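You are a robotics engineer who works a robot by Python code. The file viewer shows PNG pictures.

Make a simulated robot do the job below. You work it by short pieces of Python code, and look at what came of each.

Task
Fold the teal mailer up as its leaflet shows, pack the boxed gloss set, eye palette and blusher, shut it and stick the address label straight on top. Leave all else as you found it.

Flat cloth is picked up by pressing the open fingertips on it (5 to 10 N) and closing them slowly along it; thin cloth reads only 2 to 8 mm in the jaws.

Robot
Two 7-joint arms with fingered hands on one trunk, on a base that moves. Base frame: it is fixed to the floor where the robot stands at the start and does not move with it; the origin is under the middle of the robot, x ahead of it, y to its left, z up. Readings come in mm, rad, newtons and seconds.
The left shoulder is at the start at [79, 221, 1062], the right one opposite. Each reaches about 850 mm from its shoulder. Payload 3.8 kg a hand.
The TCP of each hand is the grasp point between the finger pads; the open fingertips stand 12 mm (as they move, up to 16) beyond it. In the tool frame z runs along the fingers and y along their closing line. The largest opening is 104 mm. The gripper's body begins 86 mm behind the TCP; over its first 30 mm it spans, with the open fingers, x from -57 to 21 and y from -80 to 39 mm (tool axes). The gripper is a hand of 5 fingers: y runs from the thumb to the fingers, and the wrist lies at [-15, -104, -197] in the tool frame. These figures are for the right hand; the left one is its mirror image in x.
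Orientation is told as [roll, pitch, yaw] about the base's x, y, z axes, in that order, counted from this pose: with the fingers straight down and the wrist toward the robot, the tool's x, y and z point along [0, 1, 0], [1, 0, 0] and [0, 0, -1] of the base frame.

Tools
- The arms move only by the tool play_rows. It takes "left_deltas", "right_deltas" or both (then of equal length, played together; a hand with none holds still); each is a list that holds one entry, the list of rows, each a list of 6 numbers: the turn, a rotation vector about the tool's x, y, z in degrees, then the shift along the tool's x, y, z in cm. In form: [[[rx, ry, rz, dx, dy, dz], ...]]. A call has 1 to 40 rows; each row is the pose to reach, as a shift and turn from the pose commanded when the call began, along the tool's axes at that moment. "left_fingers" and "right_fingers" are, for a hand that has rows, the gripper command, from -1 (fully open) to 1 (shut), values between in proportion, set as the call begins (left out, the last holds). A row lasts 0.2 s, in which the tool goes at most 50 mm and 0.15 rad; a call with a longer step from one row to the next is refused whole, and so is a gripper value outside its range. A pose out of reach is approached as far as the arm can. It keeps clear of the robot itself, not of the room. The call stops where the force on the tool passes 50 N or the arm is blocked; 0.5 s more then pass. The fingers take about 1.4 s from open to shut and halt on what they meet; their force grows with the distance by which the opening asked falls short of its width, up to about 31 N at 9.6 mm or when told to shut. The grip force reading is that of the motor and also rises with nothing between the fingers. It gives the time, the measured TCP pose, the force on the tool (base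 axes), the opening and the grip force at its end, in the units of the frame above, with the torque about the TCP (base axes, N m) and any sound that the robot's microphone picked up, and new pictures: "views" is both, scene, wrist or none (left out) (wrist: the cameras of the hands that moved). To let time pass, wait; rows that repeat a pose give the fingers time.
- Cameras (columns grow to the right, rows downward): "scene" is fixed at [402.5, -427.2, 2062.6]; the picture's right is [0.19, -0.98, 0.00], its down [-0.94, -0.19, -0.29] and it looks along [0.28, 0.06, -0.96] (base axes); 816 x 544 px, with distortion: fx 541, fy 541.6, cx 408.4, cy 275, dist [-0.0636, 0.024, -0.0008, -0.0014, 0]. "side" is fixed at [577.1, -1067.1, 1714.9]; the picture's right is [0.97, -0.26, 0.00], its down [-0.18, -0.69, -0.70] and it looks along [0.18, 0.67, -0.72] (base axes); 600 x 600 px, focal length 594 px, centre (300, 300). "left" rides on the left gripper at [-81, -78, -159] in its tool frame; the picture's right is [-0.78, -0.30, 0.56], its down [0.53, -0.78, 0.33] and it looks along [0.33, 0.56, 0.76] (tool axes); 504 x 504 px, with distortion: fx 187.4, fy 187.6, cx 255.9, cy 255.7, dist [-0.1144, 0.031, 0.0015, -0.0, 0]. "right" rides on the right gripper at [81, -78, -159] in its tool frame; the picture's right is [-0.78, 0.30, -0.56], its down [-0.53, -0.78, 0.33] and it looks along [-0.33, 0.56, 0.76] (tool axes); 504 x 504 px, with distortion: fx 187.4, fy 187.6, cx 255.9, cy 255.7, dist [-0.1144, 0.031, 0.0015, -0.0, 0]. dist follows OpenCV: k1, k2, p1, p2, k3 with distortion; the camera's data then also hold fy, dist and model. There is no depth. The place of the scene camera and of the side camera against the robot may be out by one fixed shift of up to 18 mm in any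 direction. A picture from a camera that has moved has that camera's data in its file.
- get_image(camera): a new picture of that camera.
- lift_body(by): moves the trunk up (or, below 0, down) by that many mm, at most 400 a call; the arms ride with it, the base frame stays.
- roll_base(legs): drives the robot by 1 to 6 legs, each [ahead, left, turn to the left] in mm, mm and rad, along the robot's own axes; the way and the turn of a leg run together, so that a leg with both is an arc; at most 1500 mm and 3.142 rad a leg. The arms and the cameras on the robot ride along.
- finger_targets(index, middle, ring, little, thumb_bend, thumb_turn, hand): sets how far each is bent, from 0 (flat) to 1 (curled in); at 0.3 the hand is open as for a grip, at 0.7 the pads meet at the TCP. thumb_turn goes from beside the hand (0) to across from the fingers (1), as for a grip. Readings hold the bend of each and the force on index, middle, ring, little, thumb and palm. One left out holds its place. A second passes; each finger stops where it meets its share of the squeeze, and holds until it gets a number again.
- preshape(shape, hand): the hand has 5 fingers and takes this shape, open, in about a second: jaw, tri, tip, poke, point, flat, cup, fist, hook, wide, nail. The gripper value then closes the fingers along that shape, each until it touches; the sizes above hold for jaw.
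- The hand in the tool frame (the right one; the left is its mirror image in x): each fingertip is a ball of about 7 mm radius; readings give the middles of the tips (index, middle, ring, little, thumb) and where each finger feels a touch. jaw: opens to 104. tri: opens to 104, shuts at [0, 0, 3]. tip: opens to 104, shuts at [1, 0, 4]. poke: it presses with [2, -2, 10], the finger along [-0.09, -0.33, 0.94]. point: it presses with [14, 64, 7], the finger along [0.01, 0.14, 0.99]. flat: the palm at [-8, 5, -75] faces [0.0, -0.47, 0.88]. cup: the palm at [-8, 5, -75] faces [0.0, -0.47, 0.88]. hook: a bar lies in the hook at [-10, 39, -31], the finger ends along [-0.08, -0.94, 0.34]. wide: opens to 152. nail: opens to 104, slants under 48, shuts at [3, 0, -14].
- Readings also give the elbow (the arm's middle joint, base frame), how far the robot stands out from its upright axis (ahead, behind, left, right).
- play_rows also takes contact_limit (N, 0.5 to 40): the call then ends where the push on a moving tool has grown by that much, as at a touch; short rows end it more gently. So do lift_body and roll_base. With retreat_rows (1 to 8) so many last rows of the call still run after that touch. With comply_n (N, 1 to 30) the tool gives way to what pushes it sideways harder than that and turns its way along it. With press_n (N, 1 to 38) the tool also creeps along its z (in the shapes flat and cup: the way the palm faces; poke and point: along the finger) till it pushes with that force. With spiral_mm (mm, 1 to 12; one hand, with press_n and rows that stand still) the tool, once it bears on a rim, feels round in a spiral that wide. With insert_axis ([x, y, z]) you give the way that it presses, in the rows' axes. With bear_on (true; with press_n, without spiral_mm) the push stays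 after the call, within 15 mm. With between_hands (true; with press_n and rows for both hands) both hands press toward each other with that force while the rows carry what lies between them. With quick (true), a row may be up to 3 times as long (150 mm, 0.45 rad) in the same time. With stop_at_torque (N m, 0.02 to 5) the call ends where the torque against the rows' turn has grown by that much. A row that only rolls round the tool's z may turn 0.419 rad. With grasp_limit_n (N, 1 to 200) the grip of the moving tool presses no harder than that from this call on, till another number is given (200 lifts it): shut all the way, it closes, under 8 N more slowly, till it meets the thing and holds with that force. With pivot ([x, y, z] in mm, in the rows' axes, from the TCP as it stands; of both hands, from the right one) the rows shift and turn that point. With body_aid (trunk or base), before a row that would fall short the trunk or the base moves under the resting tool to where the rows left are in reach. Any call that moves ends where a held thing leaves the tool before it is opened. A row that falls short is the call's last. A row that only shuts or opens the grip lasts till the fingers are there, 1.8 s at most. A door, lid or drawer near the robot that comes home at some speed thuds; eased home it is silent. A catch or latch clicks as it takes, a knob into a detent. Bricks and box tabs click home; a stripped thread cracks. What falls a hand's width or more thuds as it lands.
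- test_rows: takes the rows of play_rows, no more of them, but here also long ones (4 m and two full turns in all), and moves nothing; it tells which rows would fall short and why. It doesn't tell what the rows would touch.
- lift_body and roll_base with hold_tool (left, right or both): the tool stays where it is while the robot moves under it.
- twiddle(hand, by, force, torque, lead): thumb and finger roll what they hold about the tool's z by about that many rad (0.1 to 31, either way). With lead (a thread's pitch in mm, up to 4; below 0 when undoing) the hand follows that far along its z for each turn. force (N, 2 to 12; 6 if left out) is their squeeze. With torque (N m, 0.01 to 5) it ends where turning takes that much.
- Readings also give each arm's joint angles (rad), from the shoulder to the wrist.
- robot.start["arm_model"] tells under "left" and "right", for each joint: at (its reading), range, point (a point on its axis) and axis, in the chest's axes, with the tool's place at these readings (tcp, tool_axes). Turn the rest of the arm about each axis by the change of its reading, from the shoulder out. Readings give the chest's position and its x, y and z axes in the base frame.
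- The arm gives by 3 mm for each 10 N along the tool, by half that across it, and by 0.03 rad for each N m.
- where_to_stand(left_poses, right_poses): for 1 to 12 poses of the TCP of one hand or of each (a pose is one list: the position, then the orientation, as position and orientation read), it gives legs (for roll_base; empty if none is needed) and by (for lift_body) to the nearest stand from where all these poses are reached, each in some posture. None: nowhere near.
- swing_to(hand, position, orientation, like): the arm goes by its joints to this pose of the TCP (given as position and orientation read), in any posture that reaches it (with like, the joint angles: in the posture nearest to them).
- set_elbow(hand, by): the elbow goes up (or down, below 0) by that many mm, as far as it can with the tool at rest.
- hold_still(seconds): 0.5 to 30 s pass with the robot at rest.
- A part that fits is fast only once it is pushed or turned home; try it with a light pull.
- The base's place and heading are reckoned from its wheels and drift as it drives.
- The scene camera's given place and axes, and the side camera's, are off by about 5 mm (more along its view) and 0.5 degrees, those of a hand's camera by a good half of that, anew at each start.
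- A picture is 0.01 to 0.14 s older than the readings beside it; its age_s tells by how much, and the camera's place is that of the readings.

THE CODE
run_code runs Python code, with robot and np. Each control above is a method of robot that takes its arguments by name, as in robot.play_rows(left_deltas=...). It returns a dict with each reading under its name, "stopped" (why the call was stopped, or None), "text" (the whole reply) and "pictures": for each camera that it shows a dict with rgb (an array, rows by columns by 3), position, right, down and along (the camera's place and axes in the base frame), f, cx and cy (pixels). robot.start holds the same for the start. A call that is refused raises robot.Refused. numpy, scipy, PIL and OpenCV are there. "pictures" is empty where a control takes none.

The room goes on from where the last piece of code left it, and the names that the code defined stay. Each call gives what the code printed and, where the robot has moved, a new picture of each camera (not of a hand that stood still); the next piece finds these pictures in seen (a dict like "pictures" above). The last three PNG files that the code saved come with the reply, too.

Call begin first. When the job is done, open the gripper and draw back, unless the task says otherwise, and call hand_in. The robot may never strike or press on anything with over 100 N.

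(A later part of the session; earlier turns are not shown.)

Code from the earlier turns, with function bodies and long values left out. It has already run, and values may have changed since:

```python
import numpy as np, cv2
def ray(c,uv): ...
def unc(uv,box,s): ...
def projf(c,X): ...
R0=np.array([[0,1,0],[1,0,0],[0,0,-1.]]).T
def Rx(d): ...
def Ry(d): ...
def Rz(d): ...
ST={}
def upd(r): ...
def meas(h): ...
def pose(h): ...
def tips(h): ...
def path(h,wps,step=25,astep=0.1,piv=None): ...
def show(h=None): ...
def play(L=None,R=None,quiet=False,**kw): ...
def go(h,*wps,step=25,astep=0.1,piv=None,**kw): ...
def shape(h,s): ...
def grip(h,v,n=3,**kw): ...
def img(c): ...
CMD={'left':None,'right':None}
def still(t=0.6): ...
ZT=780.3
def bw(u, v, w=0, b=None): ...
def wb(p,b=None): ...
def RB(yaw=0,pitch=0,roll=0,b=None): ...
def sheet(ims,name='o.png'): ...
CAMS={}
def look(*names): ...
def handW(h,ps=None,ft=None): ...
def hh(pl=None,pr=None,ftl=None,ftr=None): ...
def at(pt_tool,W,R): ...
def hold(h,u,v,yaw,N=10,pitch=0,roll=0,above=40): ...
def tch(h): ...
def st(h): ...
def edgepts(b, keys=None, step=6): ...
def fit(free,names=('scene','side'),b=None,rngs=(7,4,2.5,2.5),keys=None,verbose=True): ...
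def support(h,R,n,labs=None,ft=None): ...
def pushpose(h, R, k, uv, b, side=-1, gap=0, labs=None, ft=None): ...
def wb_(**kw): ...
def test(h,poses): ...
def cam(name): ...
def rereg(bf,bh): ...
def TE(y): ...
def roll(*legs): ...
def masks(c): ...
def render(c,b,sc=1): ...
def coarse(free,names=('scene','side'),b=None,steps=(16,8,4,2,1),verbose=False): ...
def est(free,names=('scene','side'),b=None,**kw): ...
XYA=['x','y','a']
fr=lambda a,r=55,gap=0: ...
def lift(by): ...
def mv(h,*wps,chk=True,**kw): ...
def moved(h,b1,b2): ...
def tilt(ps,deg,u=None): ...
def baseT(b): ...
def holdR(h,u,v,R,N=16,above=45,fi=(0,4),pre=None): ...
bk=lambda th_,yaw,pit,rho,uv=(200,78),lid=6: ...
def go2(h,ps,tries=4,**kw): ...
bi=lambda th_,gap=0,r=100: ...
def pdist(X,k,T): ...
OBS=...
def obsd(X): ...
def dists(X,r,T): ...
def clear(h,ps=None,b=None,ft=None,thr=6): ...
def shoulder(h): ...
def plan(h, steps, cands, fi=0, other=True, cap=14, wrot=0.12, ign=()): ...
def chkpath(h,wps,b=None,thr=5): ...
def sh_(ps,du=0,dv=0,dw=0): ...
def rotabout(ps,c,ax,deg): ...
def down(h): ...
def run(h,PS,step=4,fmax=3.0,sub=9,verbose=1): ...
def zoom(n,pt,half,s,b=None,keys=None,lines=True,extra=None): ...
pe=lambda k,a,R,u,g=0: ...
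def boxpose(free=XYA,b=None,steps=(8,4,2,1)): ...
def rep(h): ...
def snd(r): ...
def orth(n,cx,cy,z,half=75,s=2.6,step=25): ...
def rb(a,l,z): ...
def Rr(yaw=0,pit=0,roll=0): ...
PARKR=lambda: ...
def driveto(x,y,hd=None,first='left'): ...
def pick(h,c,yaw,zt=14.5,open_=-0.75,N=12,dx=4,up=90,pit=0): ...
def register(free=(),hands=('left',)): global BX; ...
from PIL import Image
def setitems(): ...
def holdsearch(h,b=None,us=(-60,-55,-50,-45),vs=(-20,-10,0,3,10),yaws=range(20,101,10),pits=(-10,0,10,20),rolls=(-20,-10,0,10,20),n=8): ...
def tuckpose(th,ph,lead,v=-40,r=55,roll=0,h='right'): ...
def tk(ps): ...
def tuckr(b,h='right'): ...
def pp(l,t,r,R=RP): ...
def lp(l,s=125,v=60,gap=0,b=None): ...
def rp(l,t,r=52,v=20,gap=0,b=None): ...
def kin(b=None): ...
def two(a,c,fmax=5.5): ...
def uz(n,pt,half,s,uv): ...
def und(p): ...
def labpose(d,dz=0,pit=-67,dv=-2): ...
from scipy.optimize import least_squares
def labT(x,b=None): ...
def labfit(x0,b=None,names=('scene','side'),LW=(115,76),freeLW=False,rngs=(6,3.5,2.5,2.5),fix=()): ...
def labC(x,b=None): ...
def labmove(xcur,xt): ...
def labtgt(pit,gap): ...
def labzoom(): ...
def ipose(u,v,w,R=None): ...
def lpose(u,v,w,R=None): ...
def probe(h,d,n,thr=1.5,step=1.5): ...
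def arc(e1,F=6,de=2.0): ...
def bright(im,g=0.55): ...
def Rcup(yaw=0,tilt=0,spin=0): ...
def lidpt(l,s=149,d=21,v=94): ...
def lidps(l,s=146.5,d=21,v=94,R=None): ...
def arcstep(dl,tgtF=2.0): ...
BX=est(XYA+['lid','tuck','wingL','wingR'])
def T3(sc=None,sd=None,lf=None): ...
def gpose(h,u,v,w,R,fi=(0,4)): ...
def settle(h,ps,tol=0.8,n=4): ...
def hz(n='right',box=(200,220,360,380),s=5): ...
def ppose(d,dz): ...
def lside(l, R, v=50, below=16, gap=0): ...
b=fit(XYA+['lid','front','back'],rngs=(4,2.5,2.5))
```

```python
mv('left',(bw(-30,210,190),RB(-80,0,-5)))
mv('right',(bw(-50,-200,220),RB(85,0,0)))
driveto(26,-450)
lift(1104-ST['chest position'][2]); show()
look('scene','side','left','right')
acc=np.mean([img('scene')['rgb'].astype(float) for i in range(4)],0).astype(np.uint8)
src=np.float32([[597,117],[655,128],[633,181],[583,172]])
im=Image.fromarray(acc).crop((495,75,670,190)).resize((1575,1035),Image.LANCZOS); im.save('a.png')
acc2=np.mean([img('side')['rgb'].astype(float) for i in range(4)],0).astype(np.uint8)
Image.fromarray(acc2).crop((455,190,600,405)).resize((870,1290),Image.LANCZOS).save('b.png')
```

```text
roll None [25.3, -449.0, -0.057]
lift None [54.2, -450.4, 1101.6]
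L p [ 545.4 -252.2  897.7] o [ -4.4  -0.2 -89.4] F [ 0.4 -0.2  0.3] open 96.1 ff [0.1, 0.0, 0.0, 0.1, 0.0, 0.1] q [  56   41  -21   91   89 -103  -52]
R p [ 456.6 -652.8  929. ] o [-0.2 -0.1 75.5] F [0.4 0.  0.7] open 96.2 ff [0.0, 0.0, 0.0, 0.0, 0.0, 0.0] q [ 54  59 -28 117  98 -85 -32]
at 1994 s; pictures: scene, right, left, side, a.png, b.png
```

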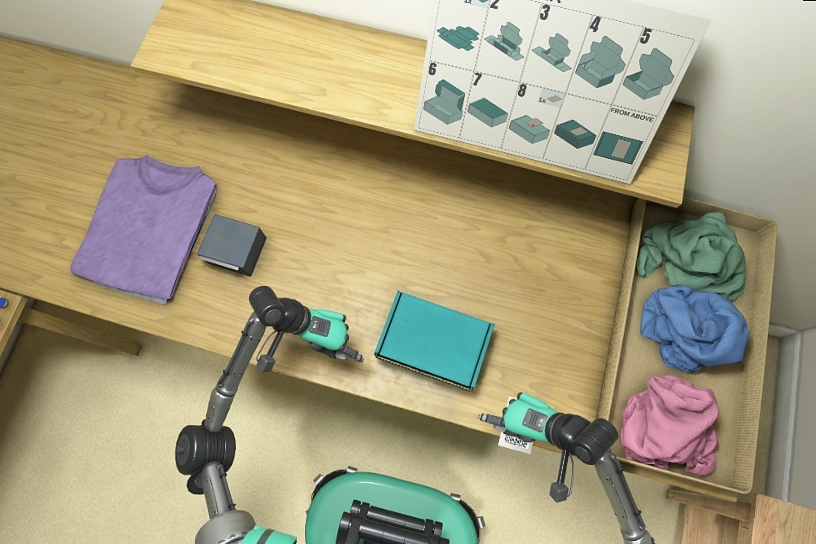

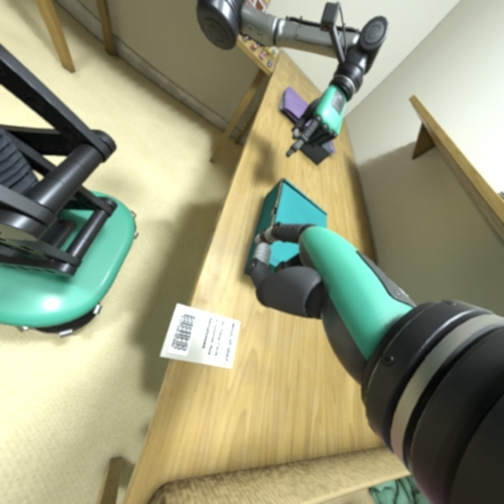

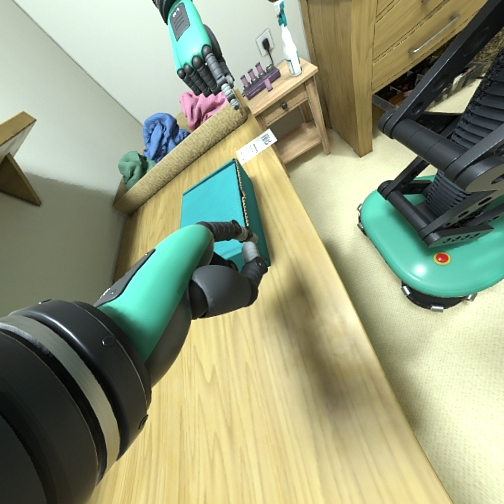

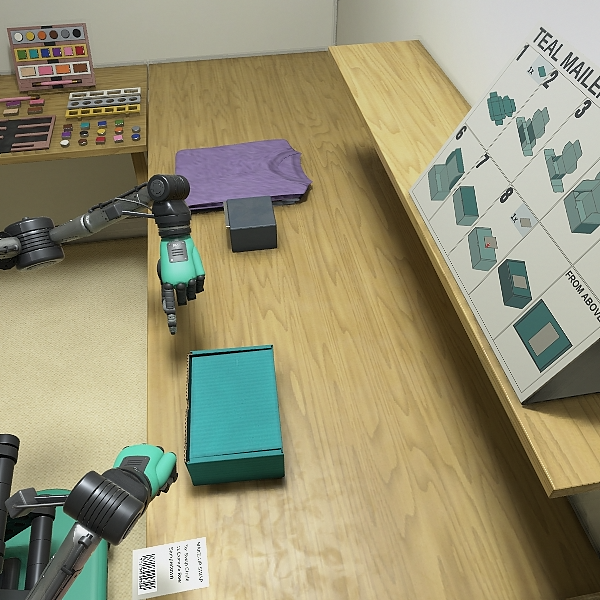

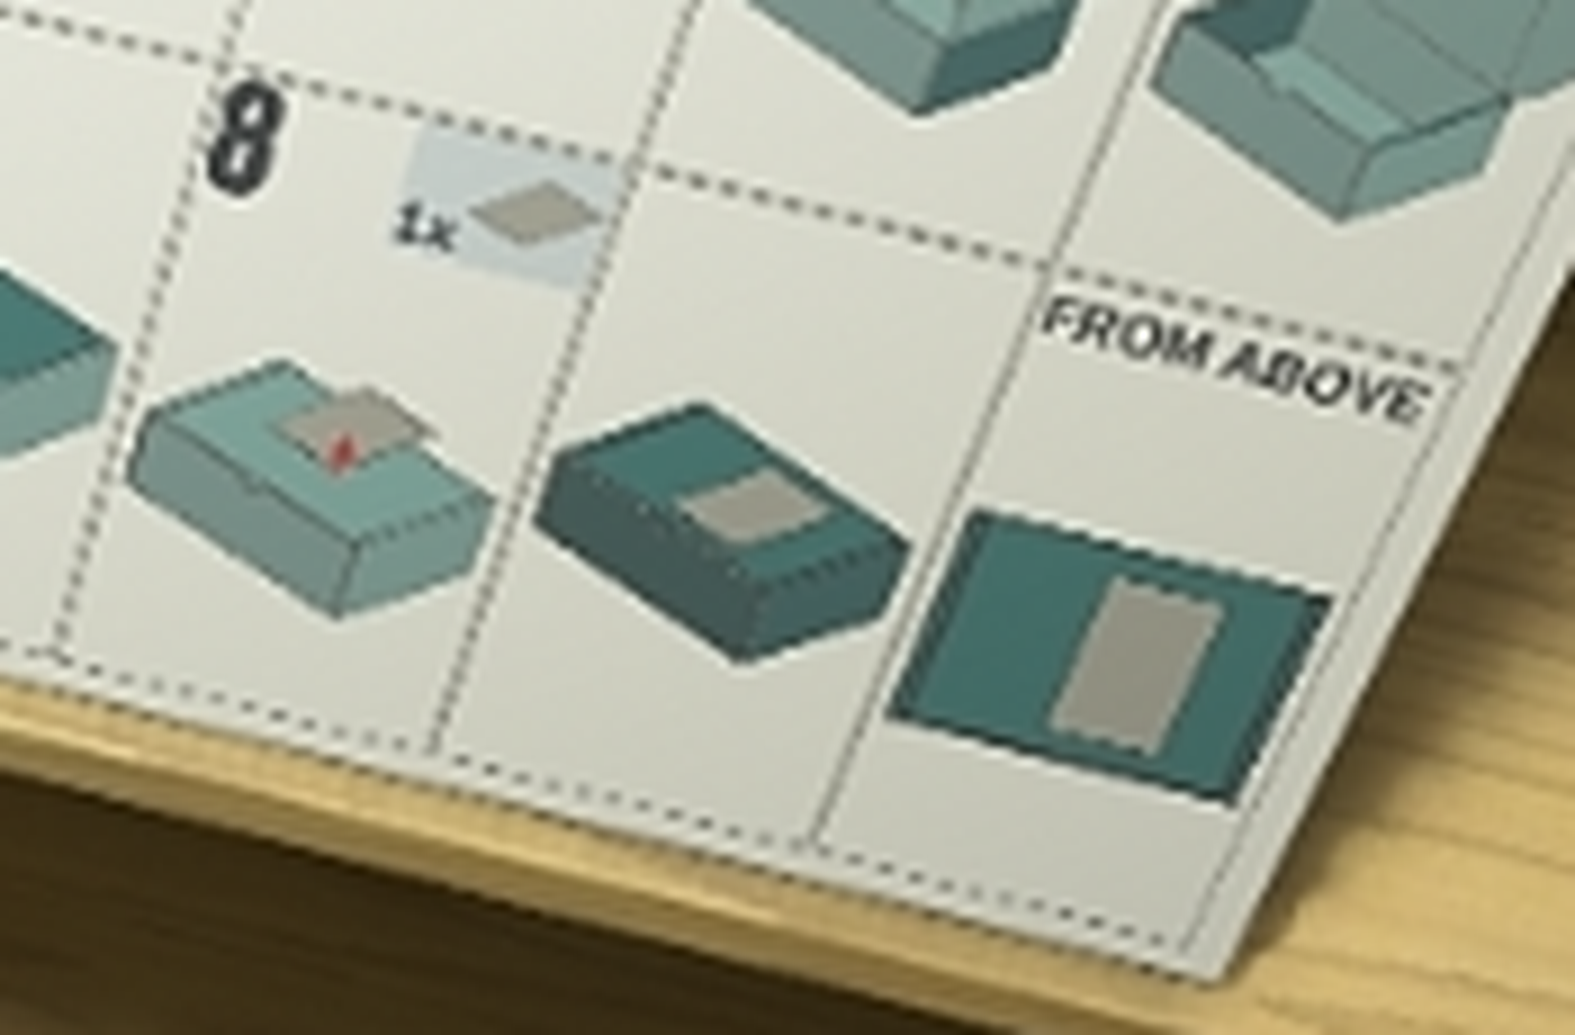

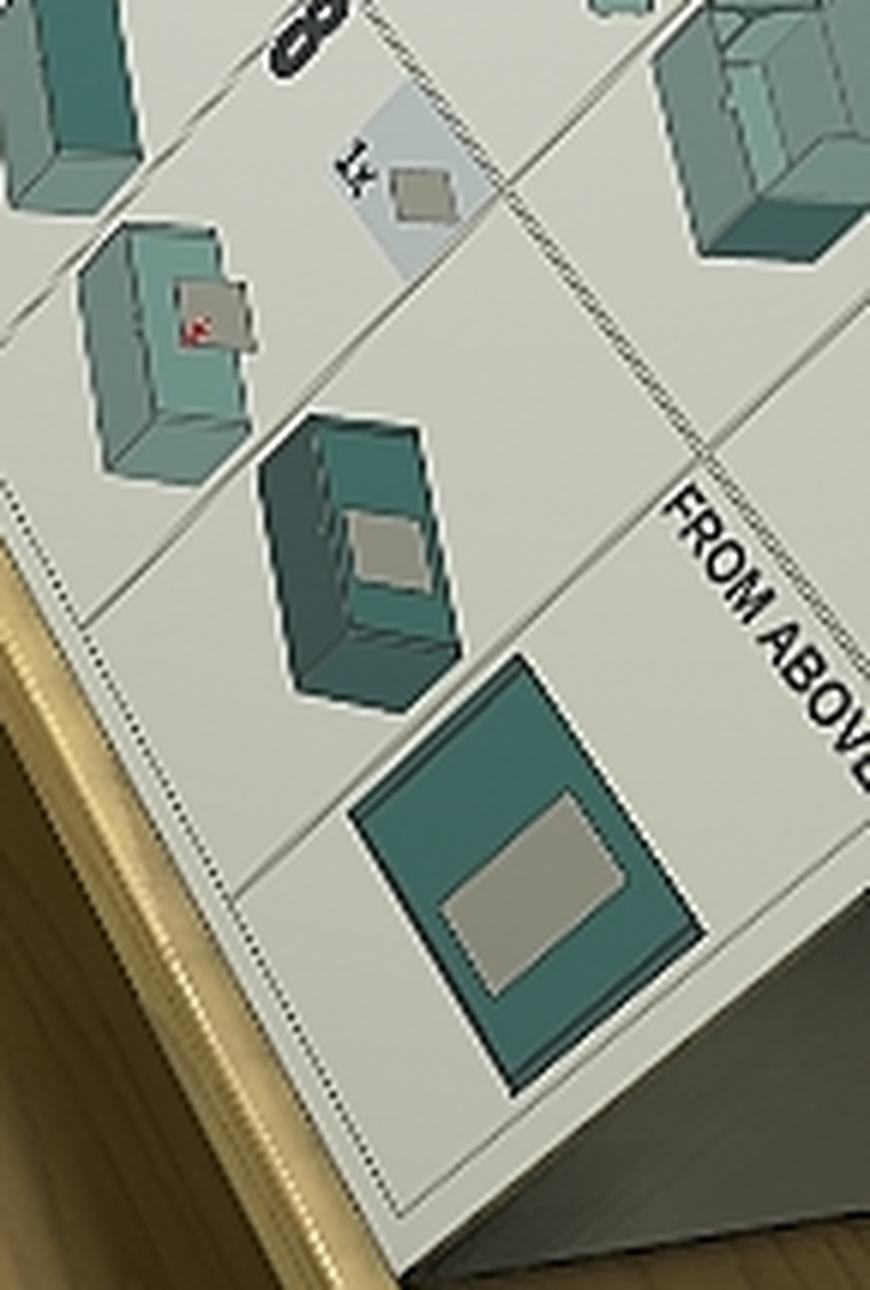

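```python
bf=fit(XYA,rngs=(4,2.5,2.5),b=wb_(front=86.7,back=92)); bh=fit(XYA,names=('left','right'),b=bf,rngs=(4,2.5,2.5))
BX.update(front=86.7,back=92)
shape('right','tip'); grip('right',-0.85,5)
ftm=np.array(ST['right_fingertips'])[[0,4]].mean(0); print(ST['right_fingertips'],ftm)
mv('right',ppose(-13,90),ppose(-13,28),step=15); still()
look('scene','side','right')
def onplane(c,uv,z):
    o,d=ray(c,uv); return o+d*(z-o[2])/d[2]
def quad(n,pt,half,thr=200):
    c=CAMS[n]; u=projf(c,pt)[0].astype(int); return u
sheet([hz(box=(190,220,370,400),s=5)],'a.png'); print(np.round(tips('right')[[0,4]],1))
```

```text
fit {'x': 618.2, 'y': -467.9, 'a': -9.5} n 562 med 0.34
fit {'x': 617.1, 'y': -470.4, 'a': -9.0} n 292 med 0.28
[[0.0, 55.0, 2.6], [-8.8, -4.3, -48.4], [-24.4, -7.0, -55.7], [-36.0, -8.2, -62.8], [1.1, -56.8, 2.4]] [ 0.6 -0.9  2.5]
[[ 423.2 -632.3  808. ]
 [ 412.4 -743.6  808.4]]
at 2000 s; pictures: scene, right, side, a.png
```

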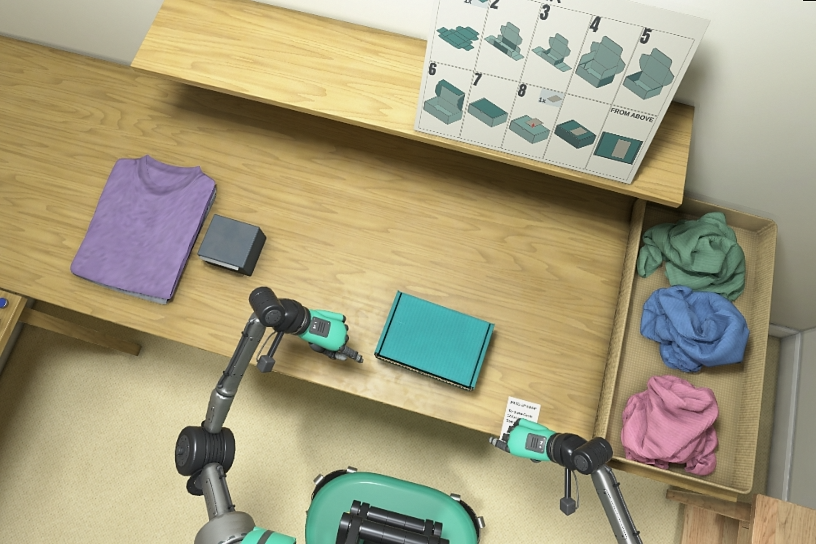

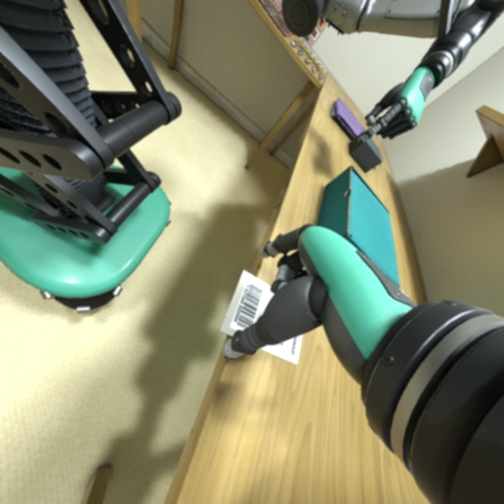

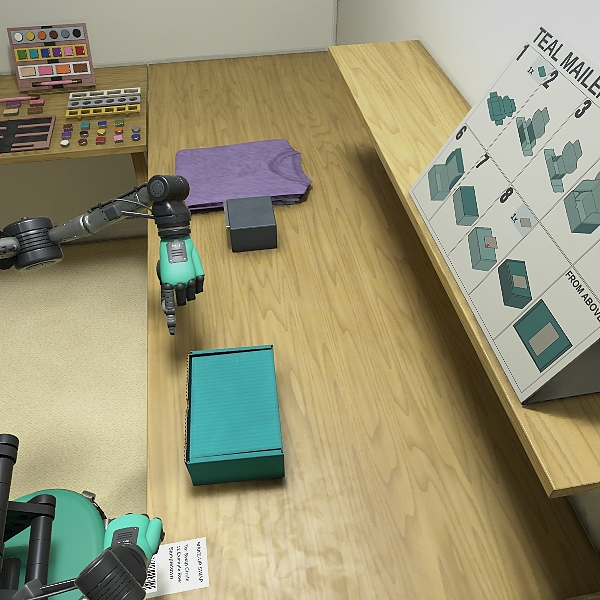

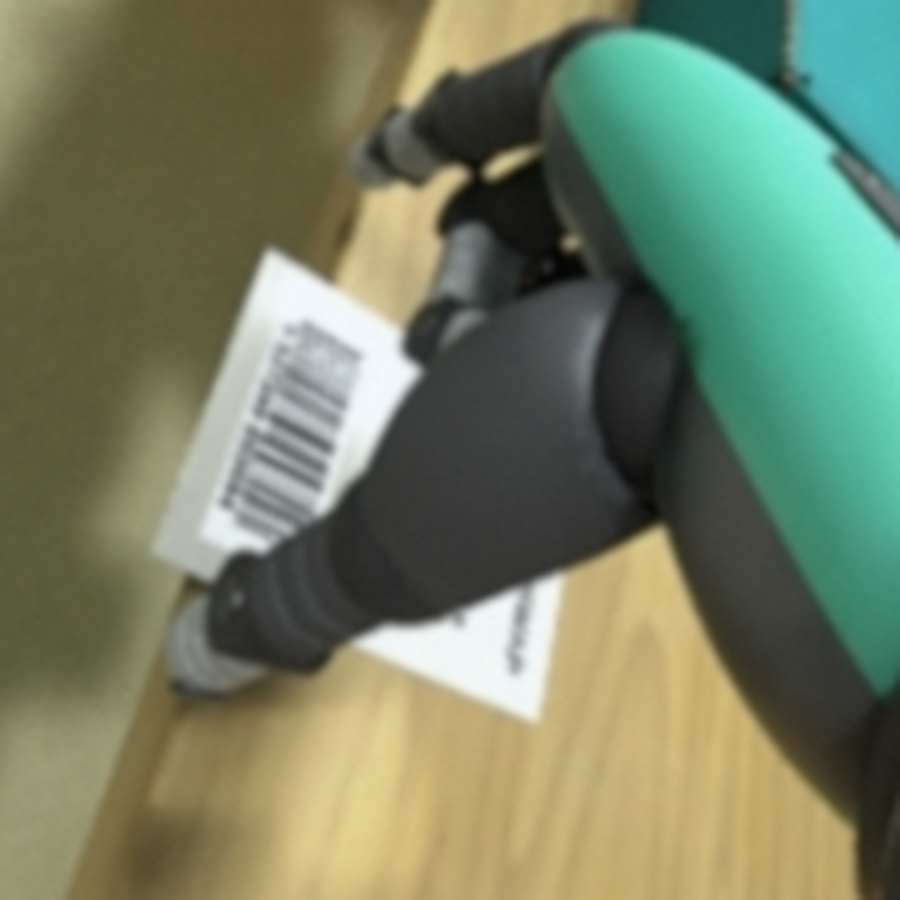

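```python
c=CAMS['right']; bx=(190,220)
FL_,FR_,BR_=[onplane(c,unc(q,bx,5),ZT+0.5) for q in ((269,245),(150,549),(539,724))]
print(np.round([FL_,FR_,BR_],1),np.linalg.norm(FL_-FR_),np.linalg.norm(BR_-FR_))
ya=np.degrees(np.arctan2(*(BR_-FR_)[[1,0]])); yb=np.degrees(np.arctan2(*(FL_-FR_)[[1,0]]))-90; print(ya,yb)
Fm=(FL_+FR_)/2; ym=(ya*1.5+yb)/2.5
RP2=Rz(ym+90)@R0
gp=Fm+Rz(ym)@np.array([10.5,0,0]); print(gp,gp[0]-TE(gp[1]))
def gp_(dz): return (np.array([gp[0],gp[1],ZT+dz])-RP2@ftm,RP2)
mv('right',gp_(14),step=4)
run('right',[gp_(0.3)],step=3,fmax=1.0); print(settle('right',gp_(0.3),tol=0.9,n=5),np.round(tips('right')[[0,4]],1).tolist(),ST['right_finger forces'])
grip('right',-0.68,3,grasp_limit_n=3); print(np.round(tips('right')[[0,4]],1).tolist(),ST['right_finger forces'],ST['right_opening'])
look('right'); hz(box=(190,210,370,390),s=4.5).save('a.png')
```

```text
[[ 412.4 -653.2  780.8]
 [ 405.8 -730.1  780.8]
 [ 521.4 -741.1  780.8]] 77.19537302227214 116.10160664882423
-5.437625805952223 -4.902946049914888
[ 419.6 -692.6  780.8] -11.489449141027194
  [-161. -199.   -1.] {} 
0.7329368515889555 [[425.5, -637.5, 780.2], [414.4, -748.8, 780.4]] [0.0, 0.0, 0.1, 0.0, 0.0, 0.0]
[[425.6, -642.3, 779.3], [414.8, -743.4, 780.0]] [0.1, 0.1, 0.0, 0.0, 0.0, 0.0] 88.8
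at 2004 s; pictures: scene, right, side, a.png
```

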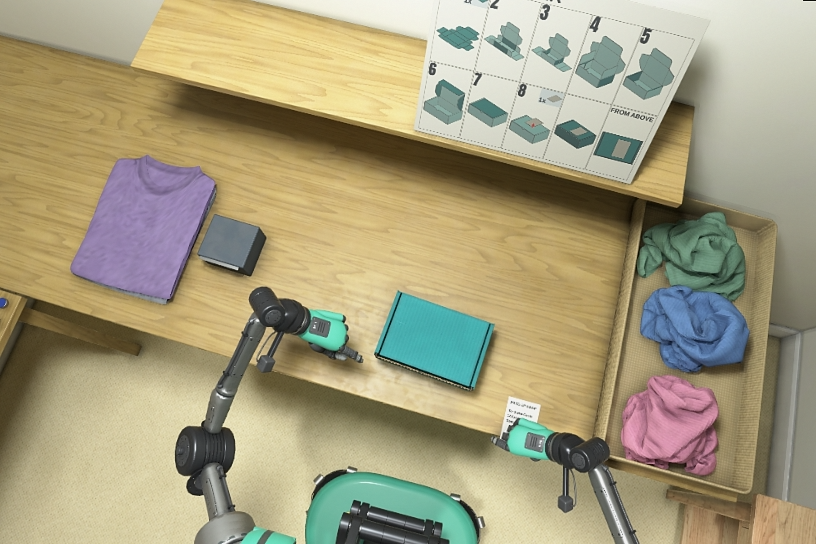

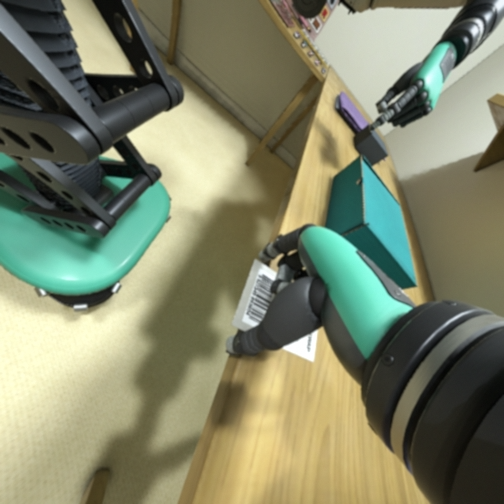

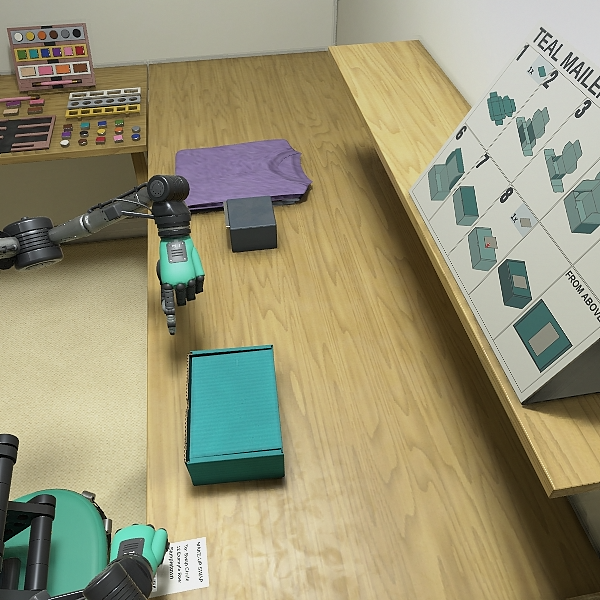

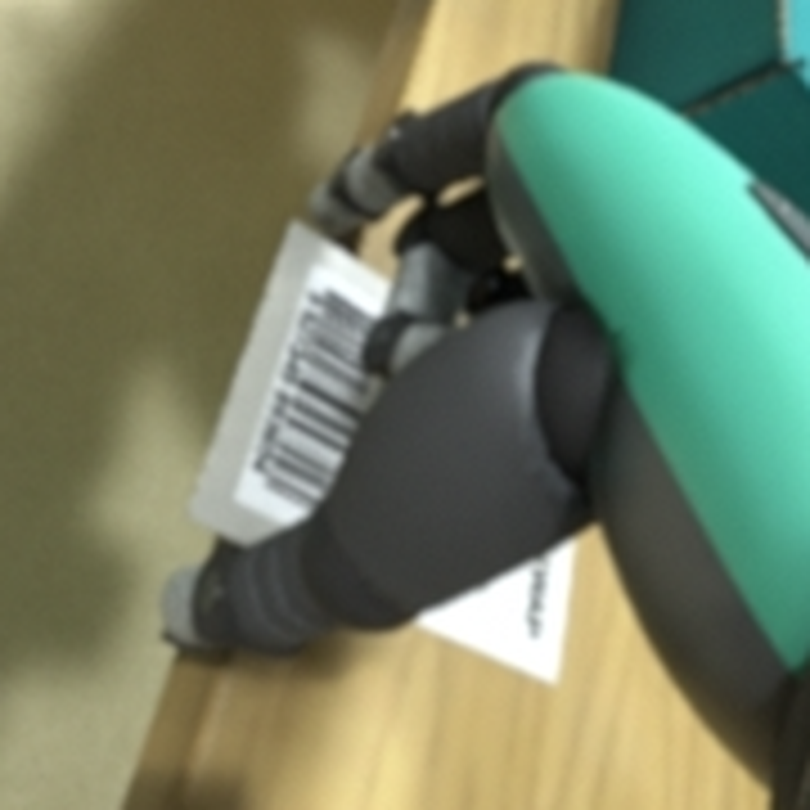

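```python
for i in range(5):
    z=tips('right')[[0,4],2].mean()
    if abs(z-(ZT+1.2))<0.6: break
    p,R=meas('right'); CMD['right']=None
    go2('right',(np.array([*gp_(0)[0][:2],p[2]+ZT+1.2-z]),RP2),step=2)
print(np.round(tips('right')[[0,4]],1).tolist(),ST['right_finger forces'])
r=grip('right',-0.25,8,grasp_limit_n=3); print(r['stopped'],ST['right_opening'],np.round(tips('right')[[0,4]],1).tolist(),ST['right_finger forces'],ST['right_fingertips'],ST.get('right_touch'))
look('right'); im0=hz(box=(190,210,370,390),s=4.5)
if min(ST['right_finger forces'][0],ST['right_finger forces'][4])>2:
    p,R=pose('right')
    go('right',(p+[0,0,12],R),step=2,quiet=True); go('right',(p+[35,0,20],R),step=4,quiet=True); still(1.0)
    print(ST['right_finger forces'],ST['right_opening'])
look('right'); sheet([im0,hz(box=(190,210,370,390),s=4.5)],'a.png')
```

```text
[[425.9, -641.7, 780.8], [415.1, -742.8, 781.5]] [0.0, 0.1, 0.1, 0.0, 0.0, 0.0]
  STOPPED: stopped in row 2 (right hand): the held thing left the tool; the commanded pose is now the measured one
stopped in row 2 (right hand): the held thing left the tool; the commanded pose is now the measured one 59.3 [[423.6, -655.5, 780.6], [417.8, -727.7, 781.1]] [0.1, 0.1, 0.0, 0.0, 0.0, 0.1] [[0.6, 36.1, 4.3], [-8.8, -3.8, -50.1], [-25.6, -6.4, -57.8], [-37.1, -7.9, -64.5], [-0.1, -36.3, 3.8]] [[11.2, 70.7, 4.7], None, None, None, None]
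at 2006 s; pictures: scene, right, side, a.png
```

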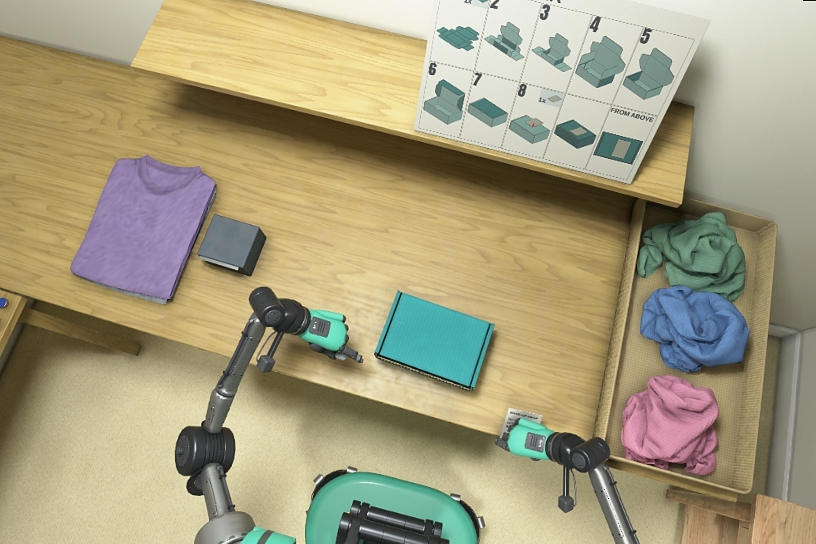

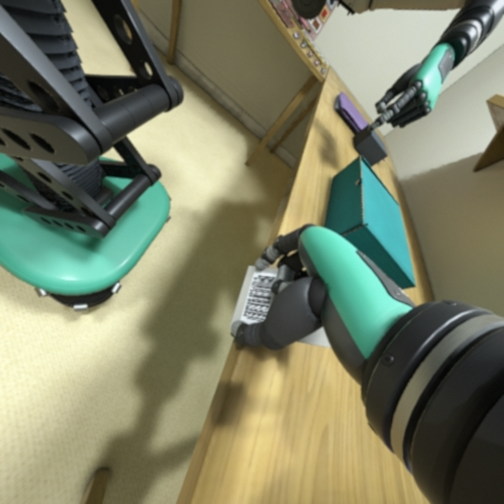

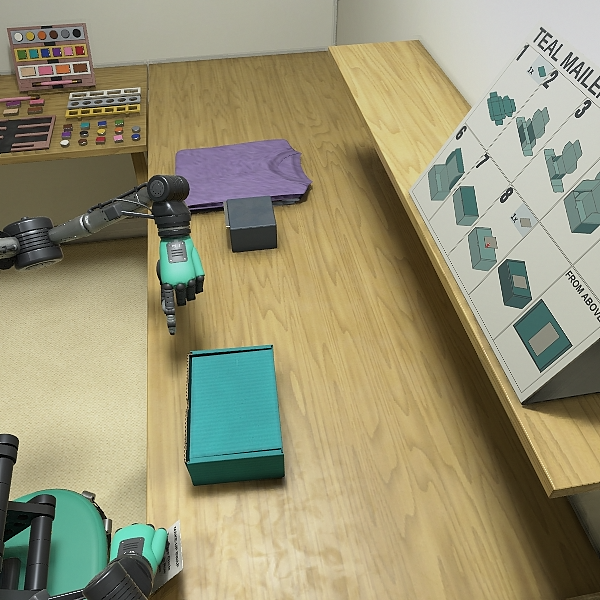

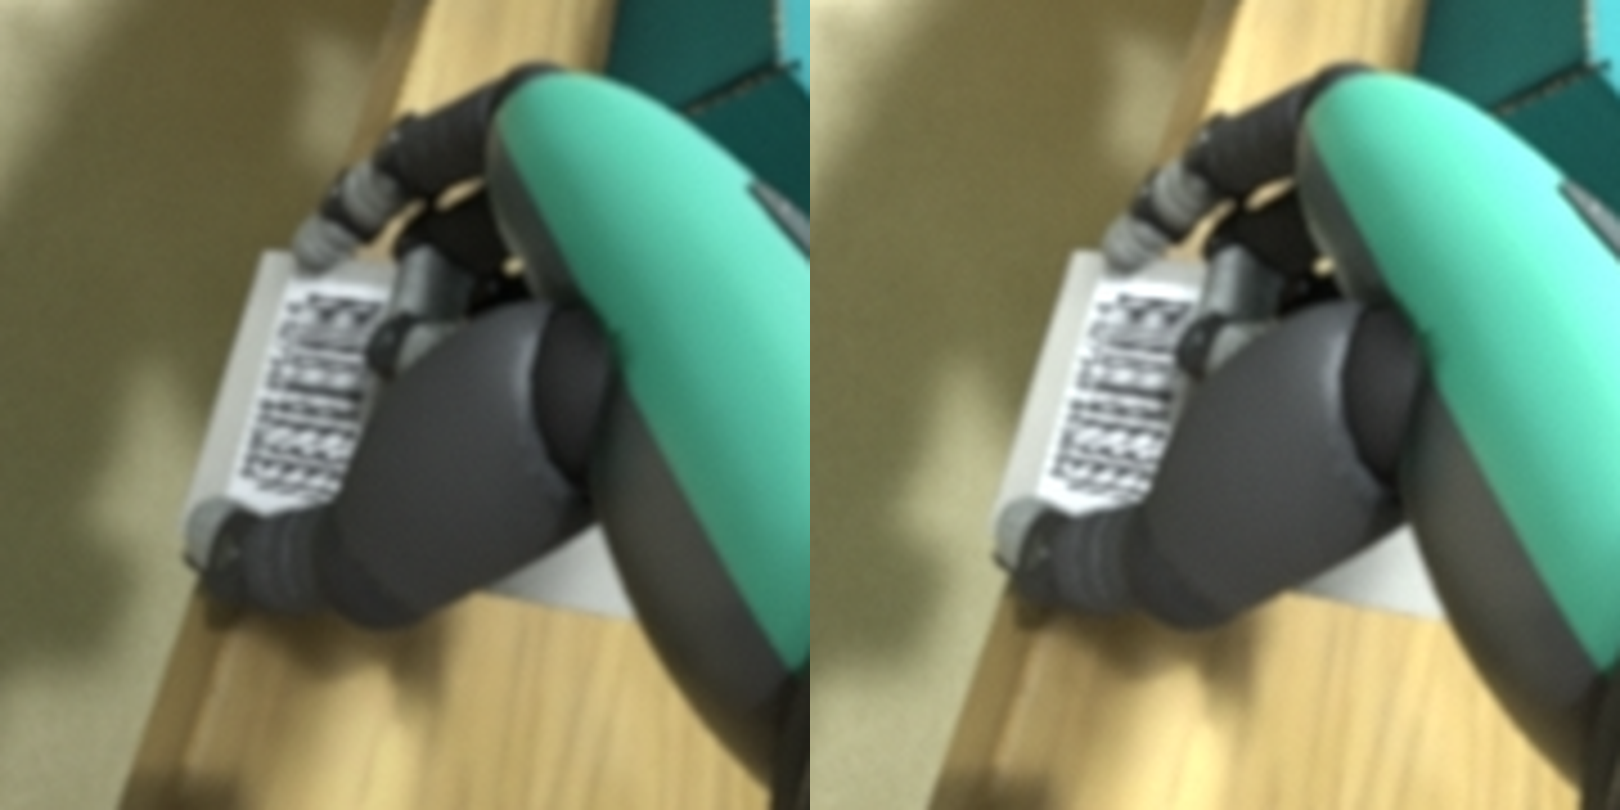

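```python
CMD['right']=None; p,R=meas('right')
r=play(R=[(p+[0.1*k,0,k*0.8],R) for k in range(1,19)],quiet=True); print(r['stopped'],r.get('heard'),ST['right_opening'],np.round(tips('right')[[0,4]],1).tolist())
look('right','scene','side'); hz(box=(190,210,370,390),s=4.5).save('a.png')
```

```text
stopped in row 3 (right hand): the held thing left the tool; the commanded pose is now the measured one None 66.5 [[424.5, -652.7, 781.4], [418.4, -732.2, 781.7]]
at 2007 s; pictures: scene, right, side, a.png
```

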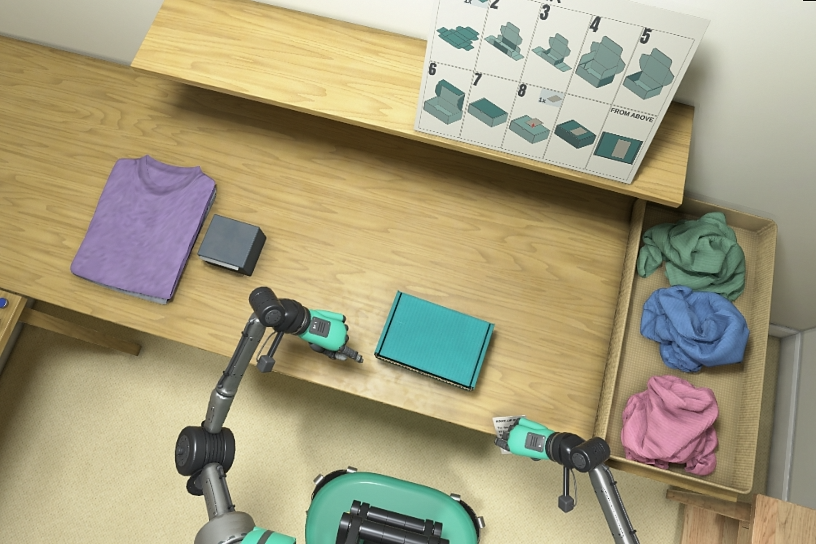

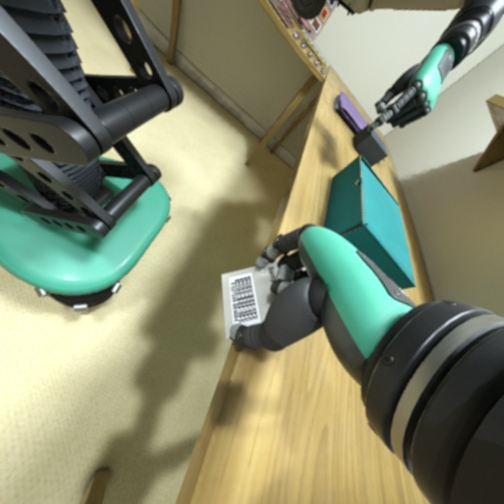

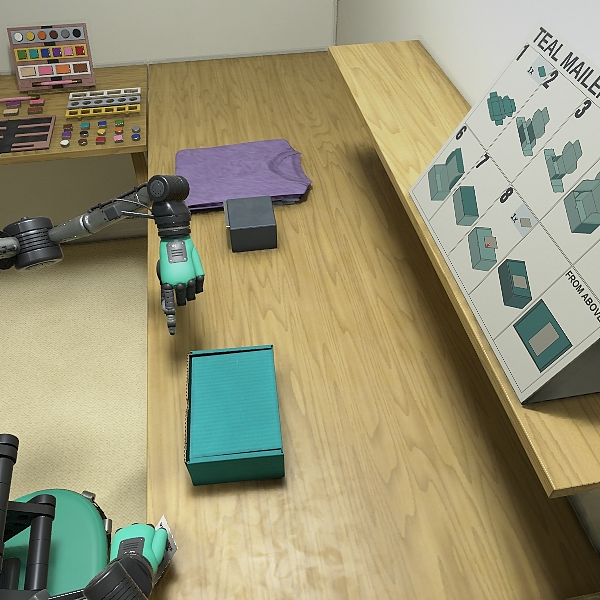

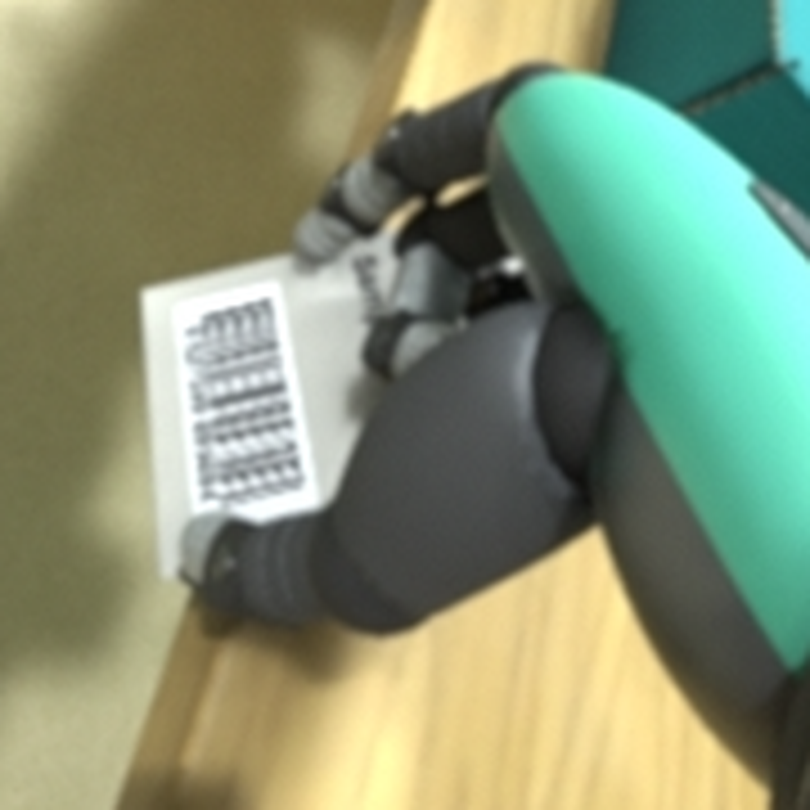

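```python
sheet([hz('scene',(480,400,550,470),12),hz('side',(125,500,195,600),8.4)],'a.png')
hz('right',(210,235,320,360),9).save('b.png')
print(ST['right_finger forces'],ST['right_fingertips'],ST.get('right_touch'),meas('right')[0])
print(ST['text'][:1500])
```

```text
[0.1, 0.1, 0.0, 0.1, 0.1, 0.0] [[0.4, 39.0, 3.8], [-8.3, -3.5, -46.3], [-25.1, -6.6, -55.6], [-36.1, -8.0, -61.1], [-0.7, -40.7, 3.5]] [[11.2, 70.7, 4.7], None, None, None, None] [ 421.4 -691.6  785.2]
clock: 2006.5
left_position: [546.1, -252.1, 895.1]
left_orientation: [-0.079, -0.004, -1.561]
left_wrist_force: [0.8, 0.4, 0.6]
left_ft_torque: [0.01, 0.0, 0.03]
left_opening: 96.1
left_gripper_force: 0.2
left_shape: point
left_bend: [0.29, 1.0, 1.0, 1.0, 0.98, 0.87]
left_finger forces: [0.0, 0.1, 0.0, 0.1, 0.0, 0.0]
left_fingertips: [[-13.1, 63.7, -0.3], [9.4, -7.2, -57.5], [25.3, -10.2, -62.3], [36.9, -9.5, -67.8], [-18.1, 30.3, -26.5]]
left_joint angles: [0.967, 0.724, -0.37, 1.593, 1.559, -1.801, -0.908]
left_elbow: [291.2, -55.3, 950.3]
right_position: [421.4, -691.6, 785.2]
right_orientation: [0.002, 0.0, 1.481]
right_wrist_force: [-0.5, -0.7, 0.1]
right_ft_torque: [0.01, -0.01, 0.01]
right_opening: 66.5
right_gripper_force: 0.0
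right_shape: tip
right_bend: [0.45, 0.93, 0.96, 0.96, 0.44, 1.0]
right_finger forces: [0.1, 0.1, 0.0, 0.1, 0.1, 0.0]
right_fingertips: [[0.4, 39.0, 3.8], [-8.3, -3.5, -46.3], [-25.1, -6.6, -55.6], [-36.1, -8.0, -61.1], [-0.7, -40.7, 3.5]]
right_joint angles: [0.515, 1.166, -0.473, 2.009, 1.709, -1.251, -1.03]
right_elbow: [129.4, -939.5, 979.7]
right joints allow a turn about the tool's z of: [2.269, -2.618]
trunk travel left (down, up): [-177.0, 280.0]
robot x, y, heading: [25.4, -449.0, -0.057]
stands out: [583.0, 391.0, 482.0, 562.0]
chest position: [53.9, -449.7, 1100.2]
chest axes: [[0.9774, -0.0563, -0.204], [0.0576, 0.9983, 0.0], [0.2036, -0.0118, 0.979]]
stopped in row 3 (right hand): the held thing left the tool; the commanded pose is
at 2007 s; pictures: a.png, b.png
```

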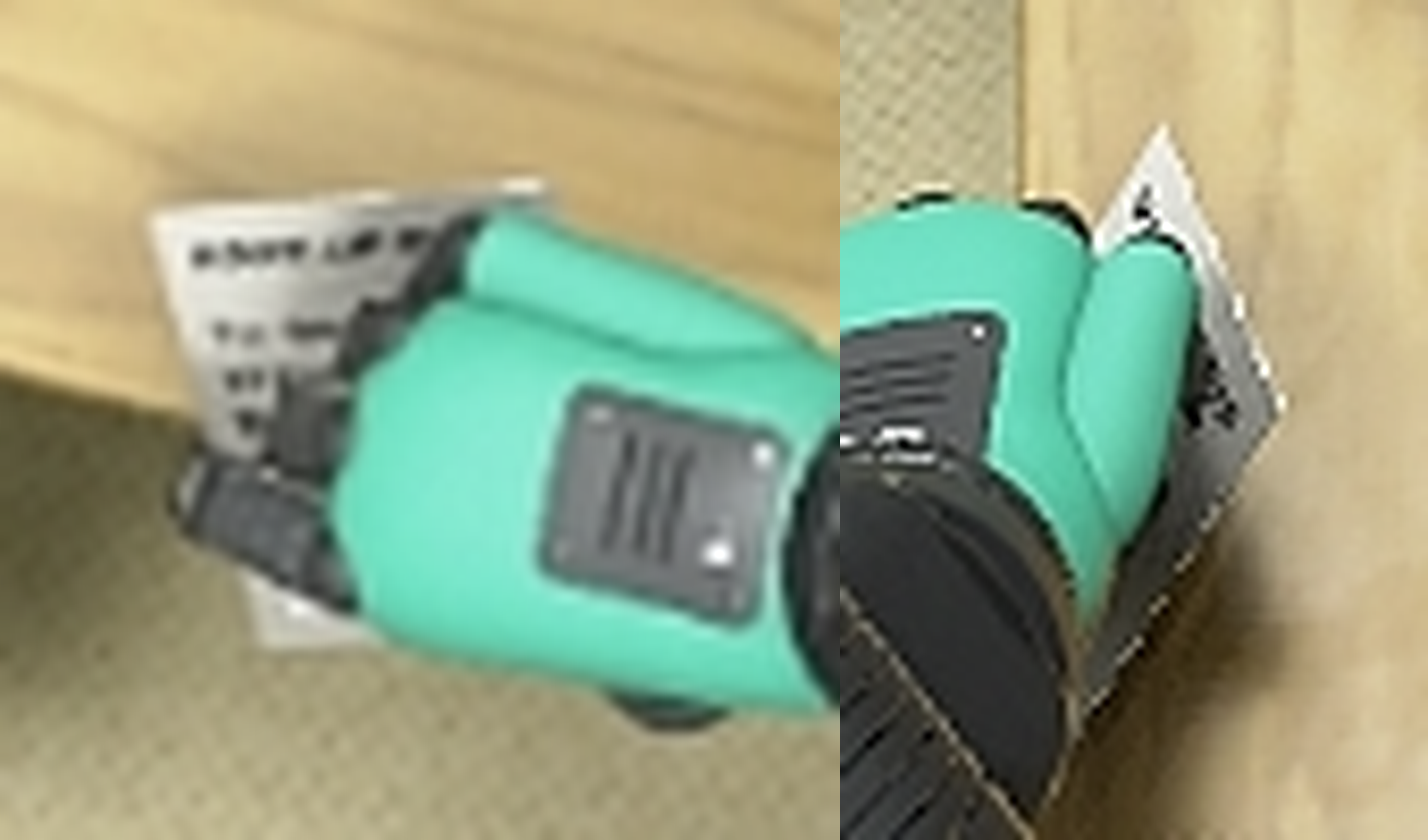

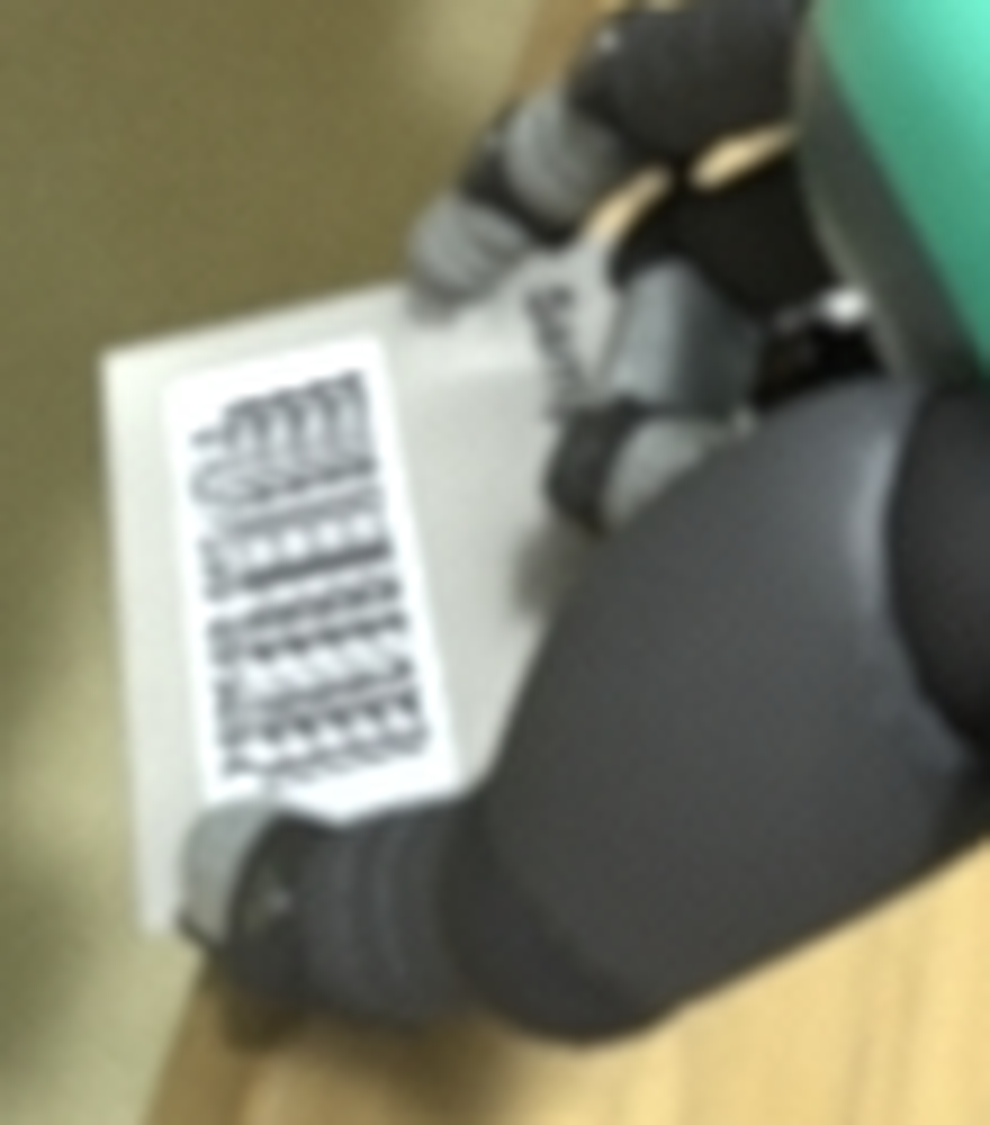

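```python
LL,LWd=116.3,77.2
def LC(x):
    R=Rz(x[3])@Ry(x[4])@Rx(x[5]); return {k:np.array(x[:3])+R@[sx*LL/2,sy*LWd/2,0] for k,(sx,sy) in dict(BL=(1,1),BR=(1,-1),FR=(-1,-1),FL=(-1,1)).items()},R
def pfit(obs,x0):
    def res(x):
        C,R=LC(x); return np.concatenate([(projf(CAMS[n],C[k])[0]-np.array(uv))*(1 if n in('left','right') else 0.7) for n,k,uv in obs])
    so=least_squares(res,np.array(x0,float)); print('res',np.round(so.fun,1)); return so.x
obs=[('scene','BL',unc((152,212),(480,400),12)),('scene','BR',unc((550,174),(480,400),12)),('scene','FL',unc((265,655),(480,400),12)),
     ('side','BL',unc((1163-840,122),(125,500),8.4)),('side','BR',unc((1287-840,405),(125,500),8.4)),
     ('right','FL',unc((101,352),(210,235),9)),('right','FR',unc((143,940),(210,235),9))]
x=pfit(obs,[440,-685,795,20,-40,-15]); C,R=LC(x); print(np.round(x,1)); print({k:np.round(v,1).tolist() for k,v in C.items()})
n=R[:,2]; print('normal',np.round(n,2),'tilt',np.degrees(np.arccos(n[2])))
tp=tips('right'); print(np.round((tp-x[:3])@R,1))
for y in (-640,-690,-740): print(y,TE(y),np.round((np.array([TE(y),y,ZT])-x[:3])@R,1))
X,r,lab=handW('right'); Xl=(X-x[:3])@R; m=(np.abs(Xl[:,0])<62)&(np.abs(Xl[:,1])<44); d=Xl[:,2]-r
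print({l:round(d[m&(lab==l)].min(),1) for l in set(lab[m])})
```

```text
res [-0.1 -0.2  0.6 -0.1 -0.  -0.4 -0.2 -0.6  0.2 -0.2 -0.2  0.1 -0.3  0. ]
[ 440.2 -684.2  794.1   31.2  -41.2  -24.3]
{'BL': [468.3, -626.0, 820.5], 'BR': [486.8, -697.1, 844.4], 'FR': [412.0, -742.4, 767.7], 'FL': [393.5, -671.4, 743.8]}
normal [-0.7  0.   0.7] tilt 46.743432129035995
[[ -6.2  36.7   4. ]
 [ 13.2 -19.7  32.9]
 [ 28.1 -30.8  27.1]
 [ 37.8 -37.3  22.9]
 [-40.9 -35.1   5.3]]
-640 435.94537554351353 [ 5.4 46.  -4.6]
-690 431.29649409449945 [-17.1   1.1  -3.3]
-740 426.64761264548537 [-39.5 -43.8  -1.9]
{np.str_('t2'): np.float64(19.6), np.str_('f1'): np.float64(15.1), np.str_('f3'): np.float64(2.4), np.str_('t4'): np.float64(-2.2), np.str_('t3'): np.float64(15.4), np.str_('t1'): np.float64(25.4), np.str_('f2'): np.float64(5.5), np.str_('t0'): np.float64(-3.5), np.str_('th'): np.float64(6.8), np.str_('palm'): np.float64(28.2), np.str_('f0'): np.float64(4.2)}
at 2007 s; pictures: none, as the robot has not moved
```

```python
im0=hz(box=(190,210,370,390),s=4.5)
CMD['right']=None
r=upd(robot.play_rows(right_deltas=[[[0,0,0,0,0,0]]*3],right_fingers=0.02))
print(r['stopped'],r.get('heard'),ST['right_opening'],np.round(tips('right')[[0,4]],1).tolist(),ST['right_finger forces'])
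look('right','scene','side'); sheet([im0,hz(box=(190,210,370,390),s=4.5)],'a.png')
```

```text
None None 60.5 [[424.8, -655.8, 781.9], [417.3, -729.2, 782.6]] [2.3, 0.0, 0.0, 0.0, 1.7, 0.0]
at 2008 s; pictures: scene, right, side, a.png
```

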